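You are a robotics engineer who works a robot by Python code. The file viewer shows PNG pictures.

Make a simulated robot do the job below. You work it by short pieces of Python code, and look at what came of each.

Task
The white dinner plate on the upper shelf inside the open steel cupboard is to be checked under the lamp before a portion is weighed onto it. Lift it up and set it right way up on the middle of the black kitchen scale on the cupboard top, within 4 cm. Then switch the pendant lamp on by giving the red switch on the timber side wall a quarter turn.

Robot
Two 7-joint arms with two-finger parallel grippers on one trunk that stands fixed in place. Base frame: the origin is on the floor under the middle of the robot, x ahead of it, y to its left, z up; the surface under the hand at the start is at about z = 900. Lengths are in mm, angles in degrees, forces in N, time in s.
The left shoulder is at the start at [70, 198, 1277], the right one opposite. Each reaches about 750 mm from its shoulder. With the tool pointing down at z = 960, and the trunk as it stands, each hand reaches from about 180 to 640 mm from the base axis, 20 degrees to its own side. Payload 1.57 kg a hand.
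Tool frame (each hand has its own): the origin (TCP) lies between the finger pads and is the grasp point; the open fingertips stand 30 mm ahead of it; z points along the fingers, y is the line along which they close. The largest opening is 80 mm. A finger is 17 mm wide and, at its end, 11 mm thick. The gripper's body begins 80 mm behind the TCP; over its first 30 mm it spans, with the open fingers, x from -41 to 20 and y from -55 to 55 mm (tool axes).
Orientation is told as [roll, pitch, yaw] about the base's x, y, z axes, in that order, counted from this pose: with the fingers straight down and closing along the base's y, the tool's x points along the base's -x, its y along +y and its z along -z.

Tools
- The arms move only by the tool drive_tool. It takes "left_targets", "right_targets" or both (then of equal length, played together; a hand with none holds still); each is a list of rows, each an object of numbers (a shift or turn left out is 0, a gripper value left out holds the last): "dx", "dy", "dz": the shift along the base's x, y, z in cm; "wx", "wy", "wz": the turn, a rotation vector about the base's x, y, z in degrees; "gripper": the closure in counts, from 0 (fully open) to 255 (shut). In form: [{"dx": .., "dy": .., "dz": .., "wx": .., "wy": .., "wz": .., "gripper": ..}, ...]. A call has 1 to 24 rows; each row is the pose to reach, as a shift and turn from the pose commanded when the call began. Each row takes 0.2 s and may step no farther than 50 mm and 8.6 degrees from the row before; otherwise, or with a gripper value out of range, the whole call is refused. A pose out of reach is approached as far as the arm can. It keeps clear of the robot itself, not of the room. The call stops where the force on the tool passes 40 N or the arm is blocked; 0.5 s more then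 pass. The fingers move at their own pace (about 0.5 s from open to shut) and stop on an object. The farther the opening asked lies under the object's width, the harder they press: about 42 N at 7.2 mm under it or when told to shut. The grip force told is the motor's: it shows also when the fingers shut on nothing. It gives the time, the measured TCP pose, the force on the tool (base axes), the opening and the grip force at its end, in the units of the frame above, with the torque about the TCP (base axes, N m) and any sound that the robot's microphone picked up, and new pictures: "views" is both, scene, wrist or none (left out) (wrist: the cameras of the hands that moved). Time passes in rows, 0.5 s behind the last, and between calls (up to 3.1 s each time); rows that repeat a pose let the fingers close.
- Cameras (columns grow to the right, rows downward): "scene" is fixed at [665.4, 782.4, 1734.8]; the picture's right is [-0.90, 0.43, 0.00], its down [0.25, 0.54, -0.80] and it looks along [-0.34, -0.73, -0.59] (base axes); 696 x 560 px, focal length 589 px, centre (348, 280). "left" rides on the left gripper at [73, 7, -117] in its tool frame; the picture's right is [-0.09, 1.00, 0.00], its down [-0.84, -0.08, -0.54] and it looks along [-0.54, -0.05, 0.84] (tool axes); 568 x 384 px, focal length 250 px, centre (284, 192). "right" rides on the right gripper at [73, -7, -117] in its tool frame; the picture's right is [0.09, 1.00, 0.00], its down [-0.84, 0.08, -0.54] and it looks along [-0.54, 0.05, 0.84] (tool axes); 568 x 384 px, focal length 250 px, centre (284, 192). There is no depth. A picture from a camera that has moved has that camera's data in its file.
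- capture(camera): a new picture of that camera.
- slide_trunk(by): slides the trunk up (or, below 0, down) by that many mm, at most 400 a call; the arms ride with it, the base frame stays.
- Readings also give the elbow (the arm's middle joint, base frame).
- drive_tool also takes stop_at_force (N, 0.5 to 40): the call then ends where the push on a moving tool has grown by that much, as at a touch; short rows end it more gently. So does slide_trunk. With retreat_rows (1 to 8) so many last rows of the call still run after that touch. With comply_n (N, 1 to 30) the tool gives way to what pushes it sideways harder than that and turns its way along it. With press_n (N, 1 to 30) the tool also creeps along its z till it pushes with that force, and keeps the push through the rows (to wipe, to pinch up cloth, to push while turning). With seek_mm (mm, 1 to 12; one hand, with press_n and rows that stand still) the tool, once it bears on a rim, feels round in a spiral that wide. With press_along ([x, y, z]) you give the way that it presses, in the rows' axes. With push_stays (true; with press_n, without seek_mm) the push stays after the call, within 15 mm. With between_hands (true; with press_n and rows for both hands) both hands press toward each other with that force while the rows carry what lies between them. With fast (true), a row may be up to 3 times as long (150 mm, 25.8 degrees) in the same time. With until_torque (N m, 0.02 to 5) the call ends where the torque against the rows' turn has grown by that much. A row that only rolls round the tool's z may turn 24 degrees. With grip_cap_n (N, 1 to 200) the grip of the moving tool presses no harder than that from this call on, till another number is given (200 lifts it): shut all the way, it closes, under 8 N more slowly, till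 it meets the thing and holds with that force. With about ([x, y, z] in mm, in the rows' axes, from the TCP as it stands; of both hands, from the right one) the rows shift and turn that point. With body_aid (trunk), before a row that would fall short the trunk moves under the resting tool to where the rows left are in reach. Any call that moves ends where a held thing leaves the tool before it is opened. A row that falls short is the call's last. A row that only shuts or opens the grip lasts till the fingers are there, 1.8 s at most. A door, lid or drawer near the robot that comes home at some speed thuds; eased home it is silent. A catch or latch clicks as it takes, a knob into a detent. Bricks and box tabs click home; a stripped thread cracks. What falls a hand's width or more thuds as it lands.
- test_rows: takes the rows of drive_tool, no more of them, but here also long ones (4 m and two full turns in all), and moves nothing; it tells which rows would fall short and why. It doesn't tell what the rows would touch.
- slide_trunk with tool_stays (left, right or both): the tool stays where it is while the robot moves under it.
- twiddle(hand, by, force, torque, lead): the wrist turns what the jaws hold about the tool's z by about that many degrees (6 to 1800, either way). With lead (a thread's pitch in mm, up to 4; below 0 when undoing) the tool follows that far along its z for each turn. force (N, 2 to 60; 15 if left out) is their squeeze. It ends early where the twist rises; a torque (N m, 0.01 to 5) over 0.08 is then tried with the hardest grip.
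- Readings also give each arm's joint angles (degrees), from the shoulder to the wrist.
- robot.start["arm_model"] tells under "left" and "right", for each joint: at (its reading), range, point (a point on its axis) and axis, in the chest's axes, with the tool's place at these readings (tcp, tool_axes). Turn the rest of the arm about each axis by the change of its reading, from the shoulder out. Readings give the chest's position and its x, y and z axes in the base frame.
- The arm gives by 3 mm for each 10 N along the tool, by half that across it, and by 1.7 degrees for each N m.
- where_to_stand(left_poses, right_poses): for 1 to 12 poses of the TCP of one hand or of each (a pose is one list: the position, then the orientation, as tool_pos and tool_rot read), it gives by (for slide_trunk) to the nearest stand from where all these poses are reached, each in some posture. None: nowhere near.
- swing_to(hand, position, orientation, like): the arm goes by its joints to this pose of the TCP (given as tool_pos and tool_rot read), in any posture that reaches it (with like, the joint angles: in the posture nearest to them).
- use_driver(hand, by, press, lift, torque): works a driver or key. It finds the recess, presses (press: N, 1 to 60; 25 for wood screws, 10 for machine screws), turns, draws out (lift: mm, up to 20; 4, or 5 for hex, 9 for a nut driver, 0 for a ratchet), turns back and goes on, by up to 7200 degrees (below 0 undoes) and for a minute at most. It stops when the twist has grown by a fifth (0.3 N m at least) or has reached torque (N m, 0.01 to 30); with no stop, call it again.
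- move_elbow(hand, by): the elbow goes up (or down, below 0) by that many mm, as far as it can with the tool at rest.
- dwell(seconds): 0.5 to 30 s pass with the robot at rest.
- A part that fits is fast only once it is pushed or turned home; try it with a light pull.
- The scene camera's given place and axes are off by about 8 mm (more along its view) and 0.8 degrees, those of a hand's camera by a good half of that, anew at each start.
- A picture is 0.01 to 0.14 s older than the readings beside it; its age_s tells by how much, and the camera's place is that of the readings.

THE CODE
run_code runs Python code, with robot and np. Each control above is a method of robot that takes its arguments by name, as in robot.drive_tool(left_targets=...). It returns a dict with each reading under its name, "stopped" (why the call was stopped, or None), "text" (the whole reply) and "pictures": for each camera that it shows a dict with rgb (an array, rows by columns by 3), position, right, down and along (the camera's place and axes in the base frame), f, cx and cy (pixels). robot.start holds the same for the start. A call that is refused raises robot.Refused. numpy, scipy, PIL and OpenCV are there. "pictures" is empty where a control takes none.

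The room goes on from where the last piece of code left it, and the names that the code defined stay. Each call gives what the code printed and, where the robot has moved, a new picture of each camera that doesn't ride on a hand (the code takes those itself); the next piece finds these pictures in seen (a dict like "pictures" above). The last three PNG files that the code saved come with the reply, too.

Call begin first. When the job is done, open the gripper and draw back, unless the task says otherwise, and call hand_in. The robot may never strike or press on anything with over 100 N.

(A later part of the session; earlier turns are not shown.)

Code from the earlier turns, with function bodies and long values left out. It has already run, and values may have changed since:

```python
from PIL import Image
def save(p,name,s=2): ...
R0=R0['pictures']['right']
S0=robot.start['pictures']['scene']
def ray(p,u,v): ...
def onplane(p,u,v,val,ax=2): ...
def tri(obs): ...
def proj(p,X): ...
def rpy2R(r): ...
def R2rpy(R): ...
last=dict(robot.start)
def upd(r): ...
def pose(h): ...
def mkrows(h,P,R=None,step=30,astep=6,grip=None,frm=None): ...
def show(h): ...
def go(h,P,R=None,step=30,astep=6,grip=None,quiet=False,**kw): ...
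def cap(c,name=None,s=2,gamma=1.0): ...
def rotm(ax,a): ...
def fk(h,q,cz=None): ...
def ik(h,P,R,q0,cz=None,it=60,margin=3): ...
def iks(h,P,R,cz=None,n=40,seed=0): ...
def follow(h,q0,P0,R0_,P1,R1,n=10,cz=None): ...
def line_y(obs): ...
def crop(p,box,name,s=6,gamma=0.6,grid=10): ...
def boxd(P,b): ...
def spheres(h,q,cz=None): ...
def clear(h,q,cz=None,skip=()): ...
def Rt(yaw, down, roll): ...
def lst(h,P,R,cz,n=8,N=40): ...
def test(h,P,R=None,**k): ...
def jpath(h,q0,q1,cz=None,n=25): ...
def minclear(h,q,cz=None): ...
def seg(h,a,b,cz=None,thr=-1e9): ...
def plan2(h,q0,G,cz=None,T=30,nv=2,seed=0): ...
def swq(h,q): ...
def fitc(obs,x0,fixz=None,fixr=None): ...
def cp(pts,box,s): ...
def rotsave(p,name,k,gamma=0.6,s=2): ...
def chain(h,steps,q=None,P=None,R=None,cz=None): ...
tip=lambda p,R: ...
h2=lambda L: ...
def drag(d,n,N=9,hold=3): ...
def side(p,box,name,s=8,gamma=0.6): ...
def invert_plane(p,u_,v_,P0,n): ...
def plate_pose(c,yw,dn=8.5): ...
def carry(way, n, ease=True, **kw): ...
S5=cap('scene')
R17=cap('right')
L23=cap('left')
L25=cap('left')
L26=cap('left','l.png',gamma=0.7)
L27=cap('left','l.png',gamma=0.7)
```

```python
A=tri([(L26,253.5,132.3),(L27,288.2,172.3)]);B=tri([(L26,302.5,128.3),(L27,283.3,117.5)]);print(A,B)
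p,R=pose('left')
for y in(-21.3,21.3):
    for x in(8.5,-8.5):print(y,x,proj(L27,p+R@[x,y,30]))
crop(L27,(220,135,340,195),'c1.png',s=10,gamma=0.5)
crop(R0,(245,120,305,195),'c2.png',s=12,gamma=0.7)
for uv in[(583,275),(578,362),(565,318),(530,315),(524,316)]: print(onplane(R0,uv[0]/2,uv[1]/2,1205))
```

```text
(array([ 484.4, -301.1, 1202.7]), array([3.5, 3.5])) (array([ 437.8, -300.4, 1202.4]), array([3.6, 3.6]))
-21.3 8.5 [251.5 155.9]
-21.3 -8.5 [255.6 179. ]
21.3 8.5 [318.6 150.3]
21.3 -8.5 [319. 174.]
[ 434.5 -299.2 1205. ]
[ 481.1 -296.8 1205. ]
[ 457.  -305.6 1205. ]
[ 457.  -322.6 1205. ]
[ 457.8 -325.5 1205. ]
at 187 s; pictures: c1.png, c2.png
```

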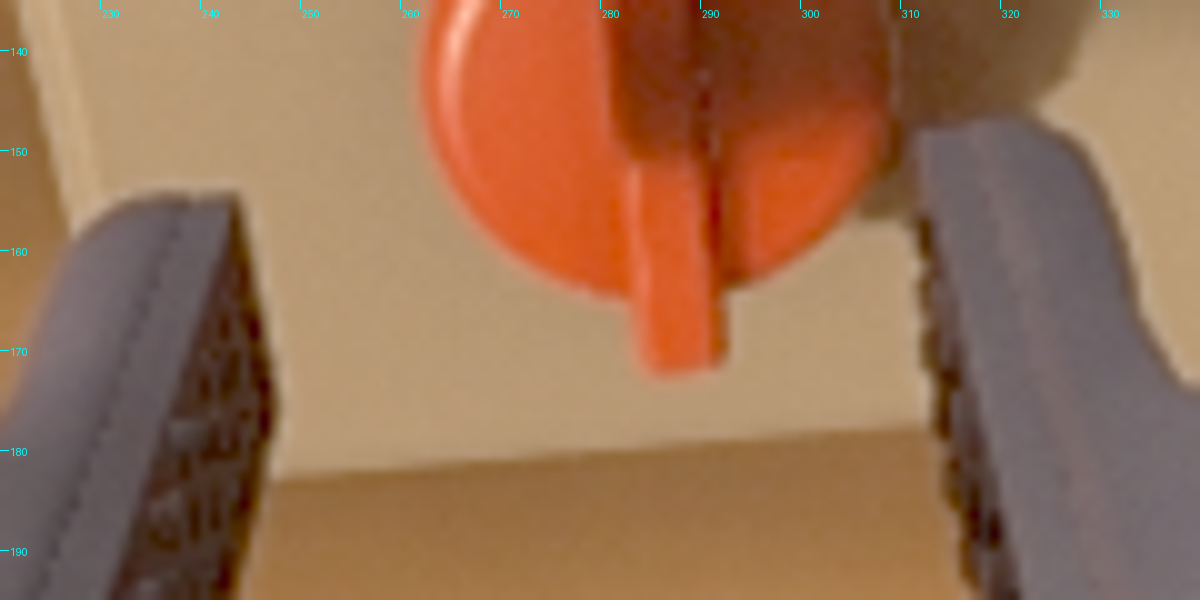

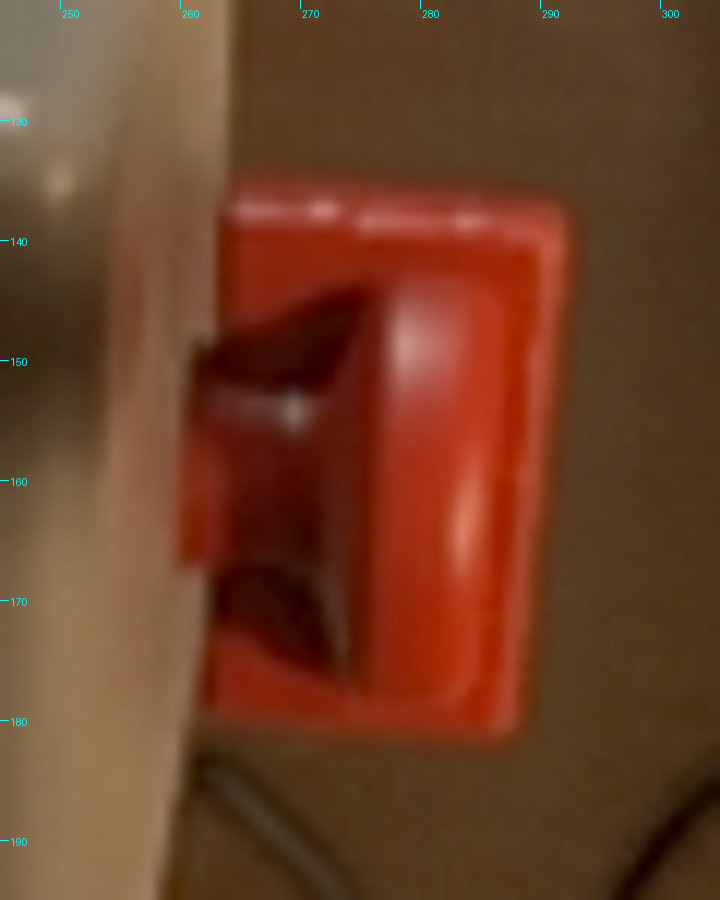

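```python
for k in (0,0.5,1):
    s26=1-k*(1-160/240);s27=1-k*(1-160/200);o=np.array([7.2,1.9])
    A=tri([(L26,*(np.array([253.5,132.3])+o*s26)),(L27,*(np.array([288.2,172.3])+o*s27))]);B=tri([(L26,*(np.array([302.5,128.3])+o*s26)),(L27,*(np.array([283.3,117.5])+o*s27))]);print(k,A,B,(A[0]+B[0])/2)
print('boss',onplane(L27,261.7+6.5,142.5+1.7,-307,1),onplane(L27,309.5+6.5,139+1.7,-307,1))
print('box',[tri([(L26,a[0]/2+6,a[1]/2+1.6),(L27,b[0]/2+6.5,b[1]/2+1.7)]) for a,b in[((648,108),(422,168)),((649,331),(705,138))]])
```

```text
0 (array([ 479.8, -294.4, 1199.4]), array([0.5, 0.5])) (array([ 434.5, -293.2, 1199.7]), array([0.3, 0.3])) [ 457.1 -293.8 1199.6]
0.5 (array([ 480.8, -295.9, 1199.7]), array([0.1, 0.1])) (array([ 435.1, -294.8, 1199.9]), array([0.2, 0.2])) [ 458.  -295.4 1199.8]
1 (array([ 481.8, -297.4, 1199.9]), array([0.4, 0.4])) (array([ 435.8, -296.5, 1200.1]), array([0.6, 0.6])) [ 458.8 -296.9 1200. ]
boss [ 457.3 -307.  1219.3] [ 457.9 -307.  1180.3]
box [(array([ 411.8, -325.2, 1255.2]), array([0.6, 0.6])), (array([ 411. , -320. , 1145.9]), array([0.2, 0.2]))]
at 187 s; pictures: none, as the robot has not moved
```

```python
Rs=Rt(-90,0,90)
go('left',[458,-252,1200],Rs,step=8,grip=70)
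r=go('left',[458,-285,1200],Rs,step=5,stop_at_force=4)
L28=cap('left','l.png',gamma=0.7)
```

```text
left pos [458.3, -251.6, 1201.6] rot [-89.8, 0.0, 0.2] F [0.9, -0.2, 0.4] M [0.01, -0.03, 0.0] open 57.7 gf 0.1 
  q [90.7, 1.7, -109.8, 62.4, -143.6, -34.7, -31.2] elb [318.9, 179.1, 1330.8] chest [2.4, -1.2, 1338.4] stopped None
left pos [458.3, -286.9, 1200.8] rot [-89.8, 0.0, 0.2] F [0.0, 0.1, 0.4] M [0.02, 0.03, 0.0] open 57.7 gf 0.1 
  q [89.1, -5.8, -109.3, 54.1, -144.8, -34.6, -29.0] elb [315.7, 147.1, 1325.5] chest [2.3, -1.6, 1338.4] stopped None
at 191 s; pictures: scene, l.png
```

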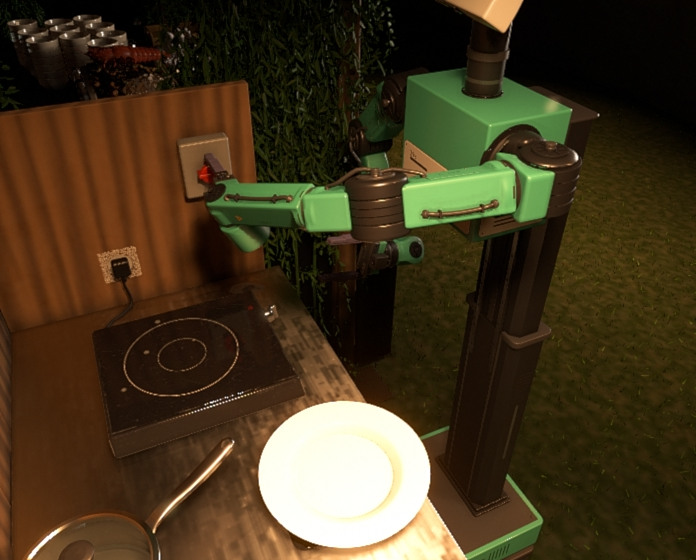

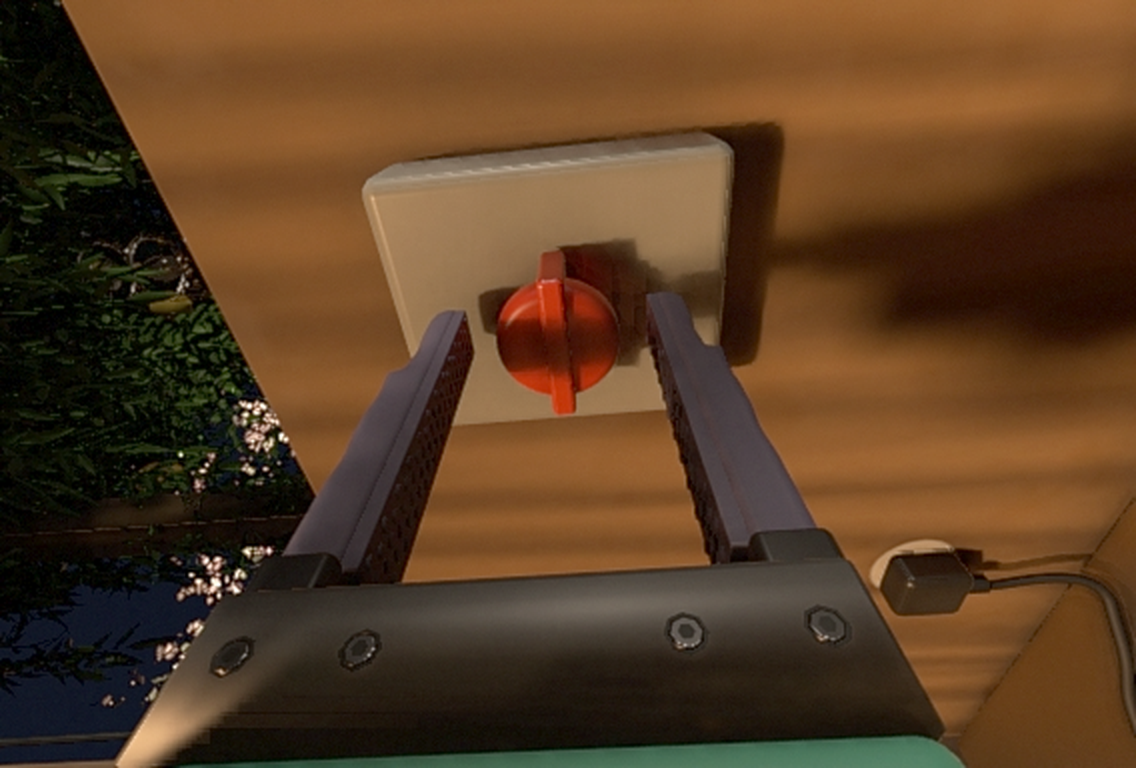

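```python
Sb=cap('scene');Rb=cap('right')
r=upd(robot.drive_tool(left_targets=[dict(gripper=g) for g in (105,125,145,255,255)]));show('left')
r=upd(robot.drive_tool(left_targets=[dict(wy=-2.5*i) for i in range(1,9)],until_torque=0.45));show('left');print(r['text'][-300:])
print([ (k,v) for k,v in r.items() if 'sound' in k or 'heard' in k])
L29=cap('left','l.png',gamma=0.7)
```

```text
left pos [458.5, -286.8, 1200.8] rot [-89.8, 0.3, 0.3] F [0.3, -1.6, -0.7] M [-0.05, 0.0, 0.03] open 39.4 gf 40.9 
  q [89.2, -5.8, -109.4, 54.2, -144.7, -34.7, -28.7] elb [315.7, 147.1, 1325.5] chest [2.1, -3.0, 1337.8] stopped None
left pos [458.8, -286.8, 1200.8] rot [-89.8, -0.2, 0.2] F [0.7, -1.3, 2.2] M [0.13, 0.01, 0.04] open 39.4 gf 41.1 
  q [89.2, -5.8, -109.4, 54.1, -144.7, -34.7, -29.1] elb [315.7, 147.1, 1325.5] chest [2.3, -3.0, 1337.8] stopped stopped in row 2 (left hand): the torque grew by the amount asked; the commanded pose is now the measured one
he tool's z of: [150.0, -210.0]
trunk travel left (down, up): [-912.0, 28.0]
chest position: [2.3, -3.0, 1337.8]
chest axes: [[1.0, 0.0, -0.0019], [0.0, 1.0, 0.0016], [0.0019, -0.0016, 1.0]]
stopped in row 2 (left hand): the torque grew by the amount asked; the commanded pose is now the measured one
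[]
at 194 s; pictures: scene, l.png
```

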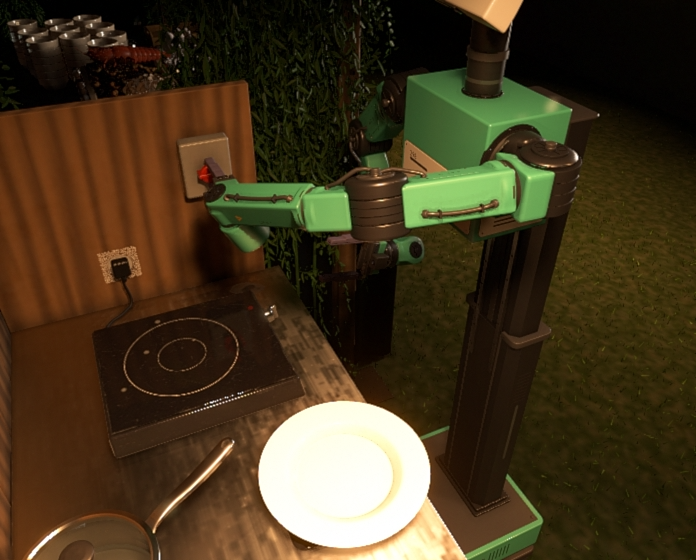

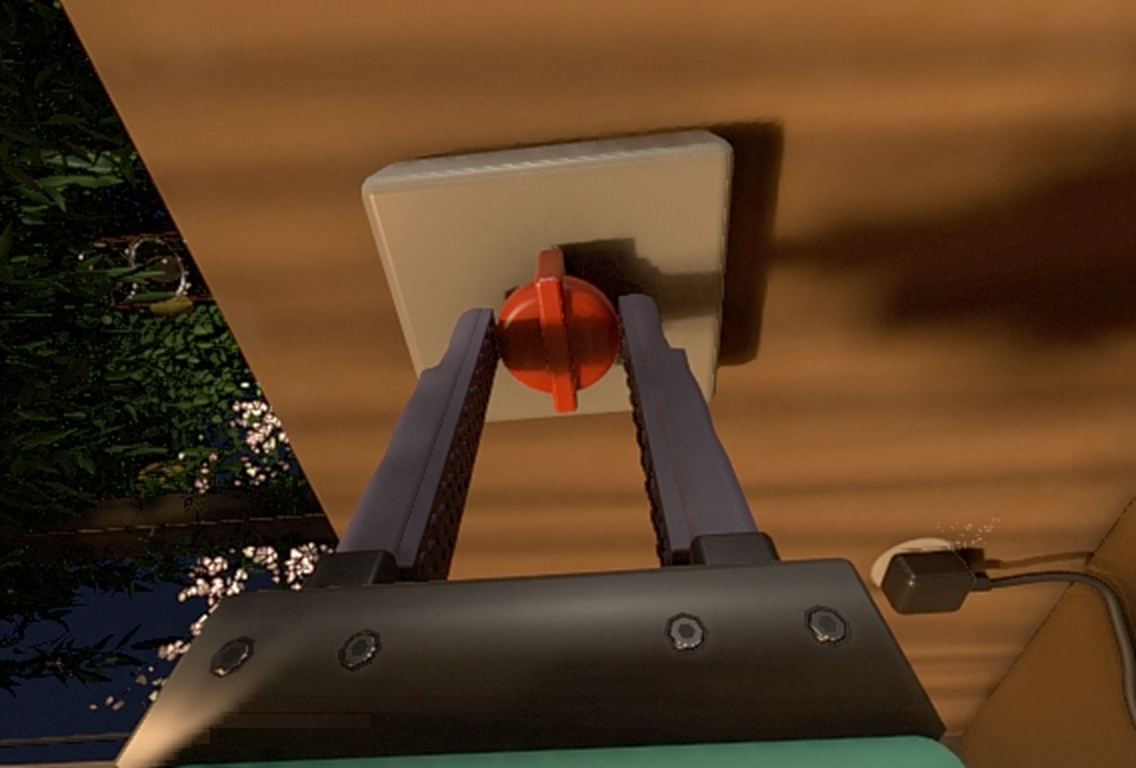

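```python
r=upd(robot.drive_tool(left_targets=[dict(wy=2.5*i) for i in range(1,9)],until_torque=0.45));show('left');print(r['text'][-900:])
L30=cap('left','l.png',gamma=0.7)
```

```text
left pos [458.2, -285.9, 1201.7] rot [-89.7, 20.1, 0.4] F [2.7, -2.5, 2.3] M [-0.04, -0.02, 0.0] open 39.4 gf 41.1 
  q [91.3, -6.8, -113.6, 53.6, -138.0, -36.2, -11.7] elb [317.8, 143.0, 1334.7] chest [3.5, -2.8, 1337.5] stopped None
time_s: 195.5
left_tool_pos: [458.2, -285.9, 1201.7]
left_tool_rot: [-89.7, 20.1, 0.4]
left_ft_force: [2.7, -2.5, 2.3]
left_moment: [-0.04, -0.02, 0.0]
left_opening: 39.4
left_gripper_force: 41.1
left_joint angles: [91.3, -6.8, -113.6, 53.6, -138.0, -36.2, -11.7]
left_elbow: [317.8, 143.0, 1334.7]
right_tool_pos: [241.2, -182.2, 1008.2]
right_tool_rot: [-104.9, -0.2, 99.7]
right_ft_force: [-0.2, -0.2, 0.0]
right_moment: [0.01, -0.01, 0.03]
right_opening: 80.0
right_gripper_force: 0.0
right_joint angles: [-6.7, 56.9, -83.8, 90.0, -110.0, -96.8, 57.4]
right_elbow: [52.4, -391.8, 1181.3]
left joints allow a turn about the tool's z of: [170.0, -190.0]
trunk travel left (down, up): [-912.0, 28.0]
chest position: [3.5, -2.8, 1337.5]
chest axes: [[1.0, 0.0, -0.0023], [0.0, 1.0, 0.002], [0.0023, -0.002, 1.0]]
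at 195 s; pictures: scene, l.png
```

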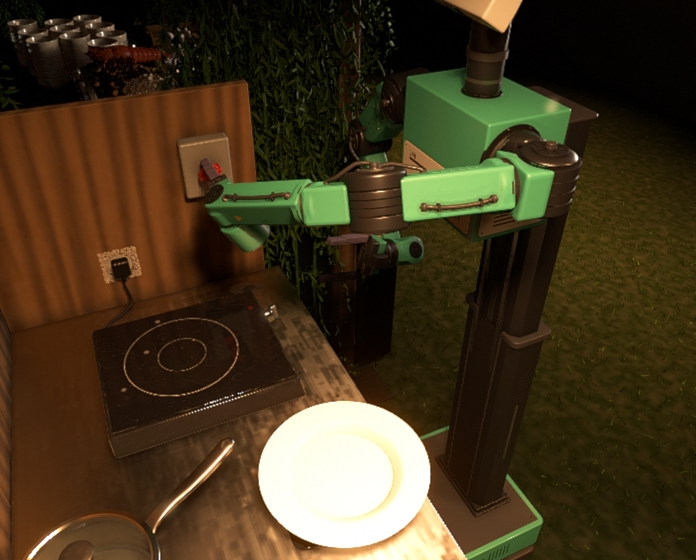

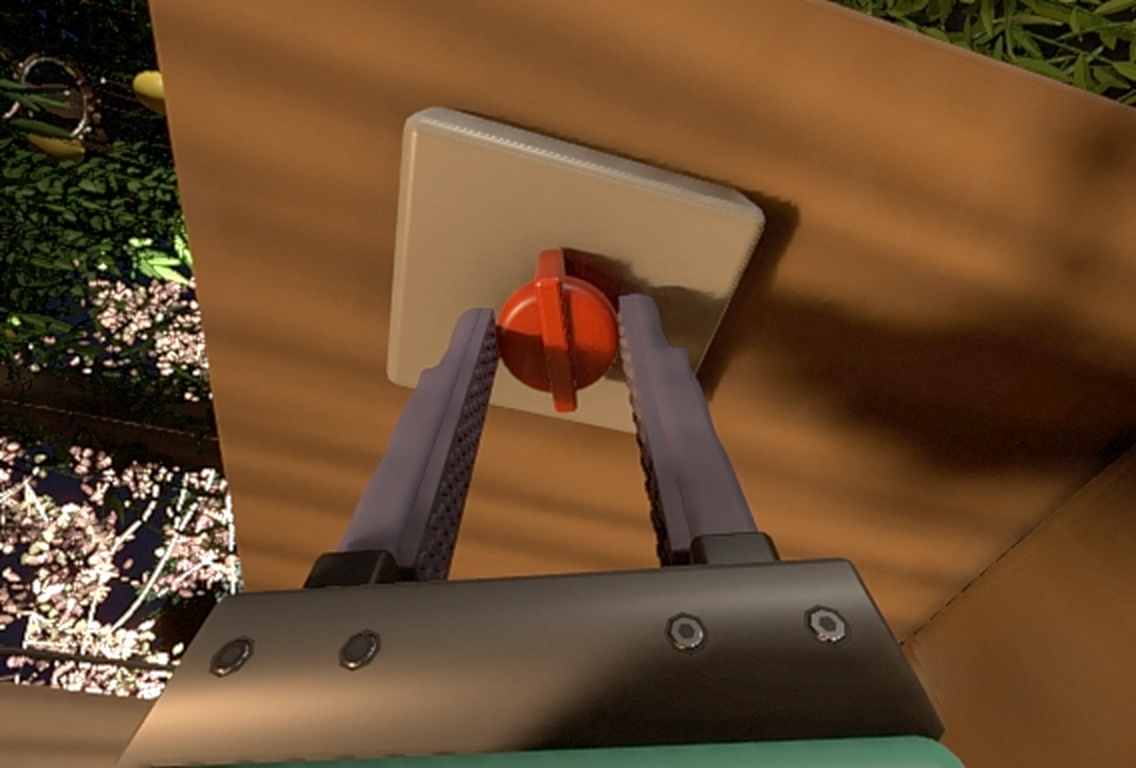

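```python
r=upd(robot.drive_tool(left_targets=[dict(wy=3.5*i) for i in range(1,21)],until_torque=0.35));show('left')
print([l for l in r['text'].split('\n') if not l.startswith(('left_','right_','chest','trunk'))])
p,R=pose('left');print('tool x',R[:,0]*100)
L31=cap('left','l.png',gamma=0.7)
Ra=cap('right');
a=np.hstack([np.rot90(Rb['rgb'],-1),np.rot90(Ra['rgb'],-1)]);Image.fromarray(a).resize((a.shape[1]*3//2,a.shape[0]*3//2)).save('r.png')
```

```text
left pos [460.3, -285.9, 1202.6] rot [-83.5, 88.8, 6.4] F [0.7, -0.8, 0.8] M [0.02, 0.02, -0.15] open 39.4 gf 41.3 
  q [94.7, -10.2, -122.0, 50.4, -127.3, -40.9, 54.9] elb [310.9, 128.3, 1344.5] chest [2.5, -2.2, 1338.3] stopped stopped in row 20 (left hand): the torque grew by the amount asked; the commanded pose is now the measured one
['time_s: 200.1', "left joints allow a turn about the tool's z of: [240.0, -120.0]", 'heard: click', 'stopped in row 20 (left hand): the torque grew by the amount asked; the commanded pose is now the measured one']
tool x [ -2.1  -0.2 100. ]
at 200 s; pictures: scene, l.png, r.png
```

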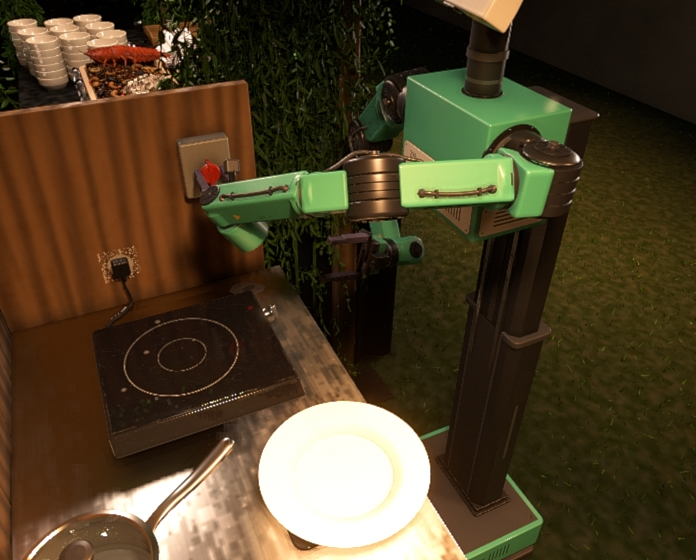

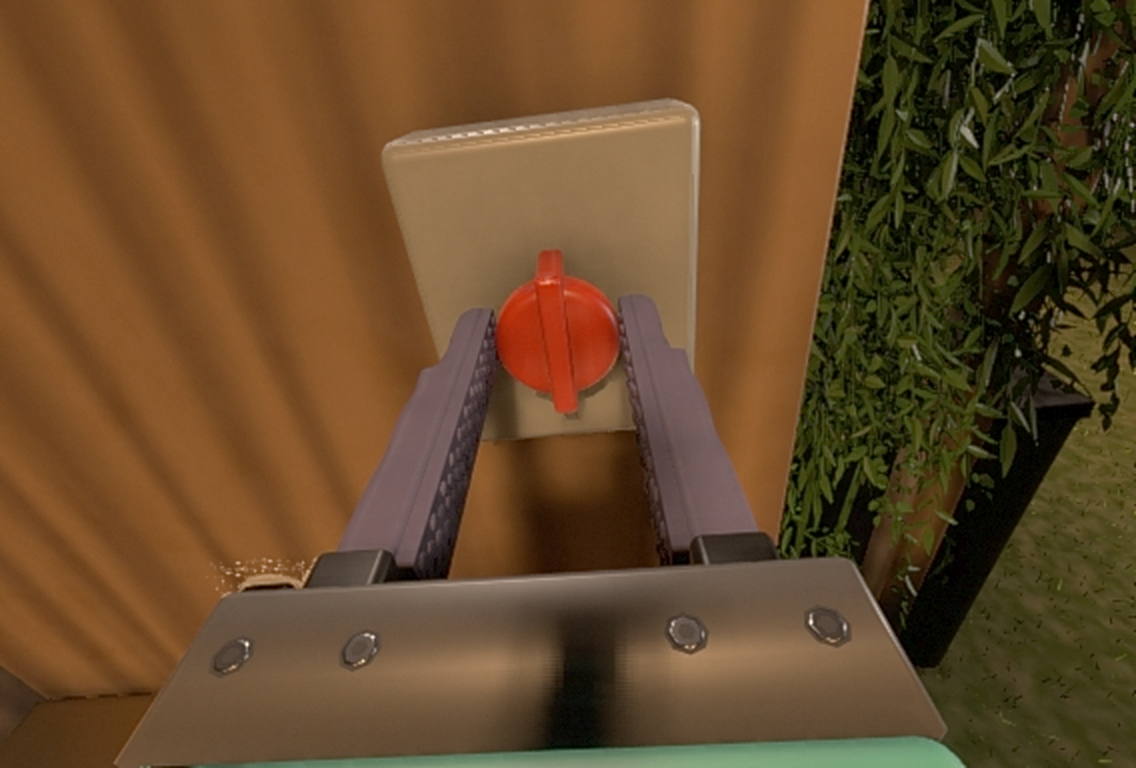

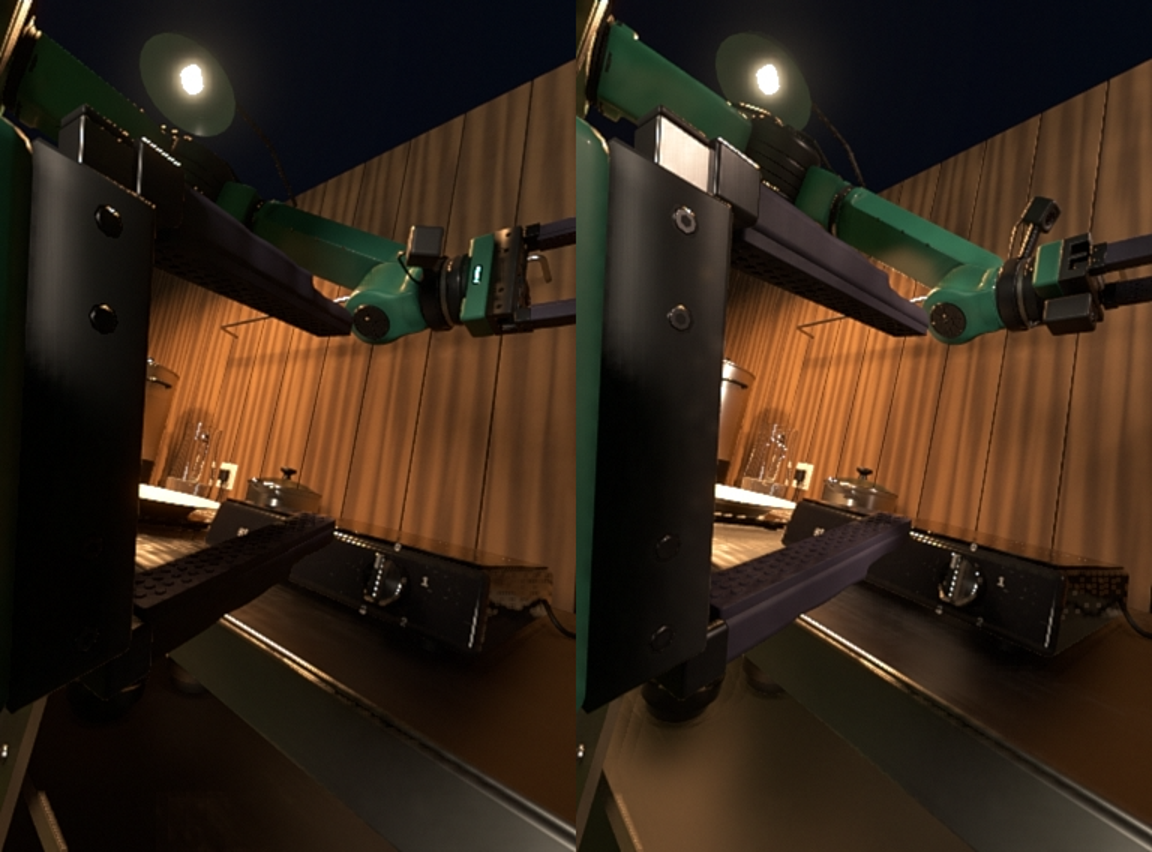

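```python
r=upd(robot.drive_tool(left_targets=[dict(gripper=g) for g in (110,60,40,40)]));show('left')
p,R=pose('left')
go('left',p+[0,90,0],R,step=10)
L32=cap('left','l.png',gamma=0.8)
test('left',[420,150,1230],Rt(-40,-10,0))
go('left',[450,-60,1220],Rt(-78,0,0),step=25,grip=0)
go('left',[400,170,1230],Rt(-35,-10,0),step=25)
```

```text
left pos [459.6, -286.2, 1201.3] rot [-79.6, 88.7, 10.3] F [0.4, -0.1, -0.8] M [0.0, 0.02, -0.03] open 67.6 gf 0.0 
  q [94.8, -10.2, -121.9, 50.7, -127.2, -40.6, 54.8] elb [310.9, 128.3, 1344.5] chest [2.6, -1.9, 1338.3] stopped None
left pos [459.2, -195.9, 1202.7] rot [-79.5, 88.7, 10.6] F [0.0, -0.3, 0.1] M [-0.01, -0.02, 0.01] open 67.6 gf 0.1 
  q [99.8, 7.8, -124.4, 69.9, -126.3, -43.7, 48.6] elb [317.2, 209.1, 1365.1] chest [2.2, -0.8, 1338.2] stopped None
  T: every row is in reach
left pos [450.5, -61.0, 1219.3] rot [-16.8, 90.0, 84.8] F [-0.3, -0.4, -0.5] M [-0.02, 0.01, 0.02] open 79.8 gf 0.0 
  q [108.1, 39.3, -128.2, 99.2, -125.2, -37.3, 39.5] elb [272.9, 337.9, 1383.7] chest [2.1, -1.0, 1337.1] stopped None
left pos [400.6, 169.5, 1229.3] rot [179.3, 80.1, -35.4] F [0.7, 0.4, 0.3] M [0.01, -0.01, -0.02] open 79.8 gf 0.0 
  q [93.2, 106.2, -124.7, 131.9, -120.4, -32.7, 7.1] elb [23.0, 441.8, 1320.9] chest [0.9, -0.4, 1338.4] stopped None
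at 210 s; pictures: scene, l.png
```

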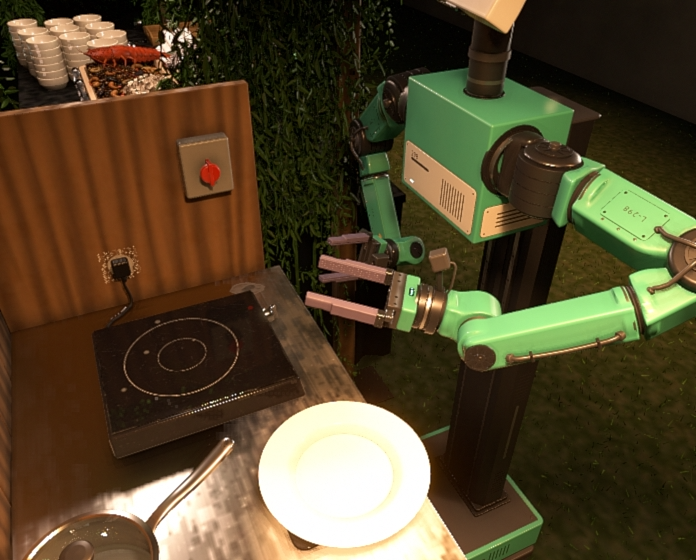

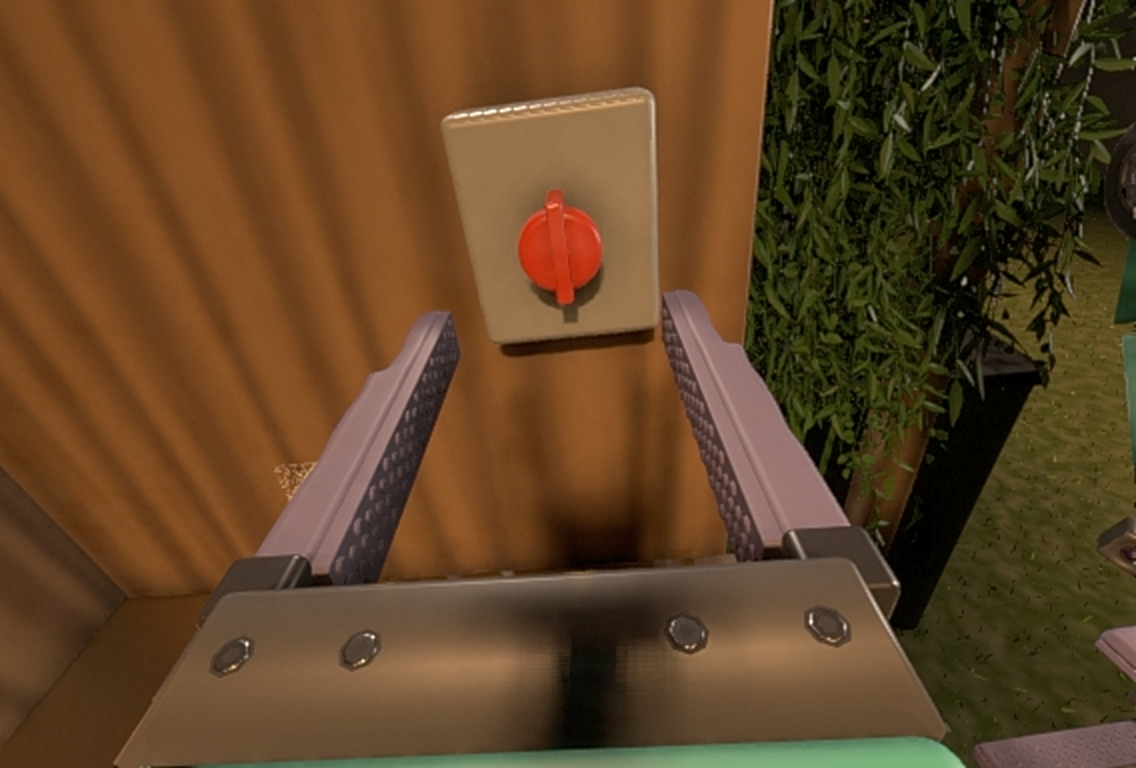

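```python
test('left',[420,130,1330],Rt(-35,-40,-90))
go('left',[420,130,1330],Rt(-35,-40,-90),astep=7)
L33=cap('left');rotsave(L33,'l.png',1,gamma=0.7)
test('left',[270,290,1130],Rt(-15,15,0))
go('left',[330,250,1200],Rt(-20,0,0),astep=7)
go('left',[270,290,1130],Rt(-15,15,0),astep=7)
L34=cap('left','l2.png',gamma=1)
S6=cap('scene')
d=np.abs(S6['rgb'].astype(int)-S0['rgb'].astype(int))
print('brightness start/now',S0['rgb'][20:100,10:170].mean(),Sb['rgb'][20:100,10:170].mean(),S6['rgb'][20:100,10:170].mean())
print('plate well then/now', np.abs(S6['rgb'][400:550,255:435].astype(int).sum(2)>690).sum(), np.abs(S5['rgb'][400:550,255:435].astype(int).sum(2)>690).sum())
```

```text
T: every row is in reach
left pos [418.9, 131.4, 1330.5] rot [129.8, -0.1, -124.9] F [0.4, -0.2, 0.6] M [0.02, 0.0, -0.02] open 79.8 gf 0.0 
  q [87.7, 78.1, -120.7, 123.0, -97.6, -68.2, 75.8] elb [141.8, 437.8, 1323.5] chest [1.2, -0.4, 1340.3] stopped None
  T: every row is in reach
left pos [329.2, 248.1, 1200.1] rot [21.4, 90.0, -178.9] F [0.2, -0.5, -0.8] M [-0.03, 0.0, -0.01] open 79.8 gf 0.1 
  q [68.6, 133.4, -113.0, 141.4, -126.6, -35.8, 11.2] elb [-78.2, 395.9, 1386.9] chest [0.1, 0.7, 1339.6] stopped None
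left pos [269.9, 291.5, 1130.4] rot [-0.2, 75.2, 164.9] F [0.1, 0.3, -0.2] M [0.01, 0.0, -0.01] open 79.8 gf 0.0 
  q [45.7, 133.6, -112.8, 136.3, -121.4, -44.9, 3.9] elb [-48.3, 395.8, 1440.7] chest [0.3, 0.5, 1340.4] stopped None
brightness start/now 22.608072916666668 23.093541666666667 88.9925
plate well then/now 20705 19447
at 218 s; pictures: scene, l.png, l2.png
```

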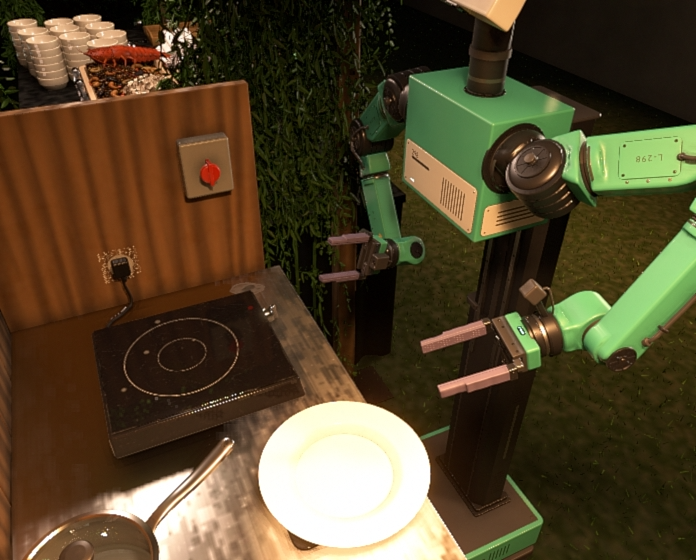

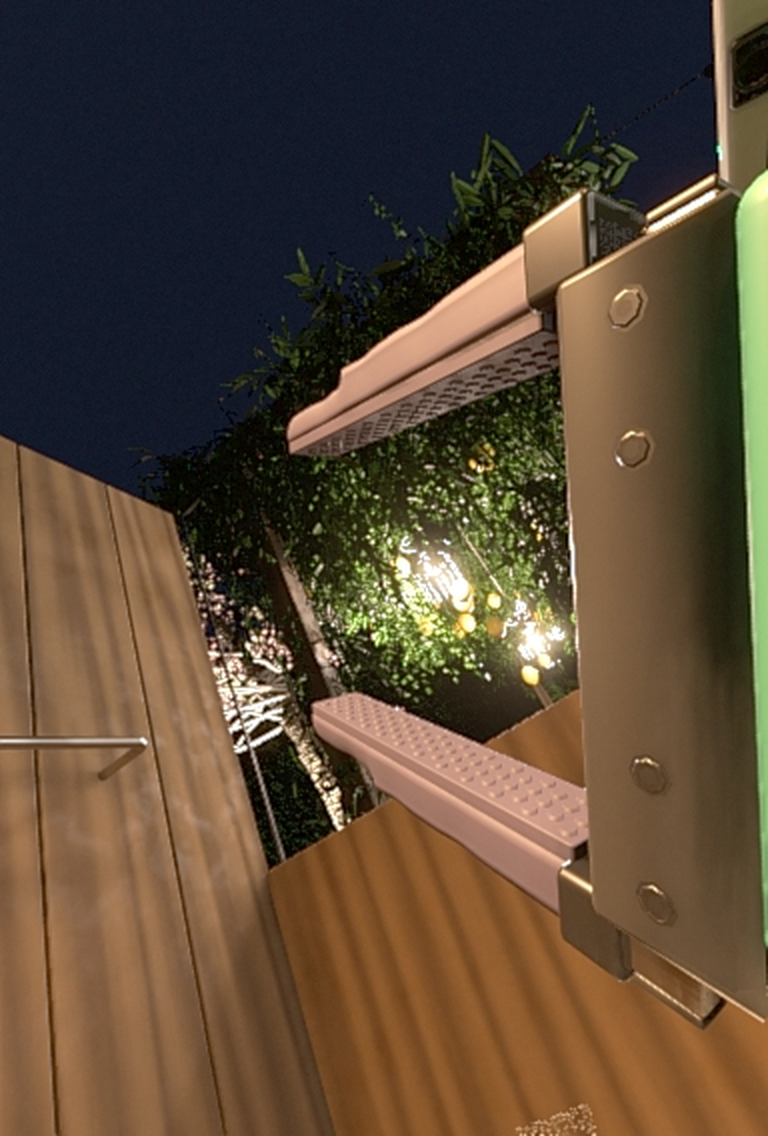

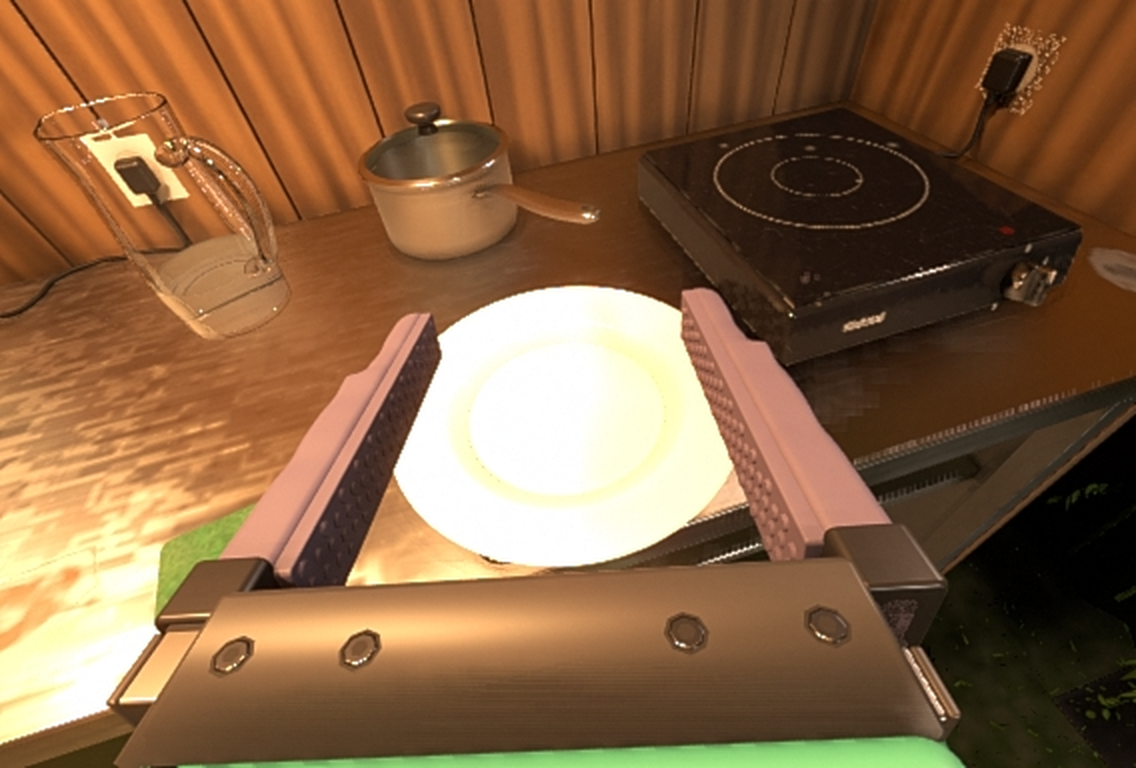

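```python
rimF=h2([(440,331),(500,298),(575,285),(640,293),(680,310),(732,470),(690,525),(620,557),(540,567),(470,551),(420,515),(394,470)])
print(fitc([(L34,rimF)],[425,268,942,133],fixz=942))
show('left');show('right')
```

```text
(array([ 428.2,  267. , -133.8,  136.5]), np.float64(0.707184864414569))
left pos [269.9, 291.5, 1130.4] rot [-0.2, 75.2, 164.9] F [0.1, 0.3, -0.2] M [0.01, 0.0, -0.01] open 79.8 gf 0.0 
  q [45.7, 133.6, -112.8, 136.3, -121.4, -44.9, 3.9] elb [-48.3, 395.8, 1440.7] chest [0.3, 0.5, 1340.4] stopped None
right pos [240.7, -180.6, 1009.8] rot [-105.0, -0.1, 99.7] F [-0.5, -0.4, -0.4] M [0.01, -0.01, 0.01] open 80.0 gf 0.1 
  q [-6.4, 56.5, -84.0, 89.3, -109.7, -96.9, 57.8] elb [54.7, -393.7, 1184.1] chest [0.3, 0.5, 1340.4] stopped None
at 218 s; pictures: none, as the robot has not moved
```

Request:
hand_in()

```text
Handed in.
```

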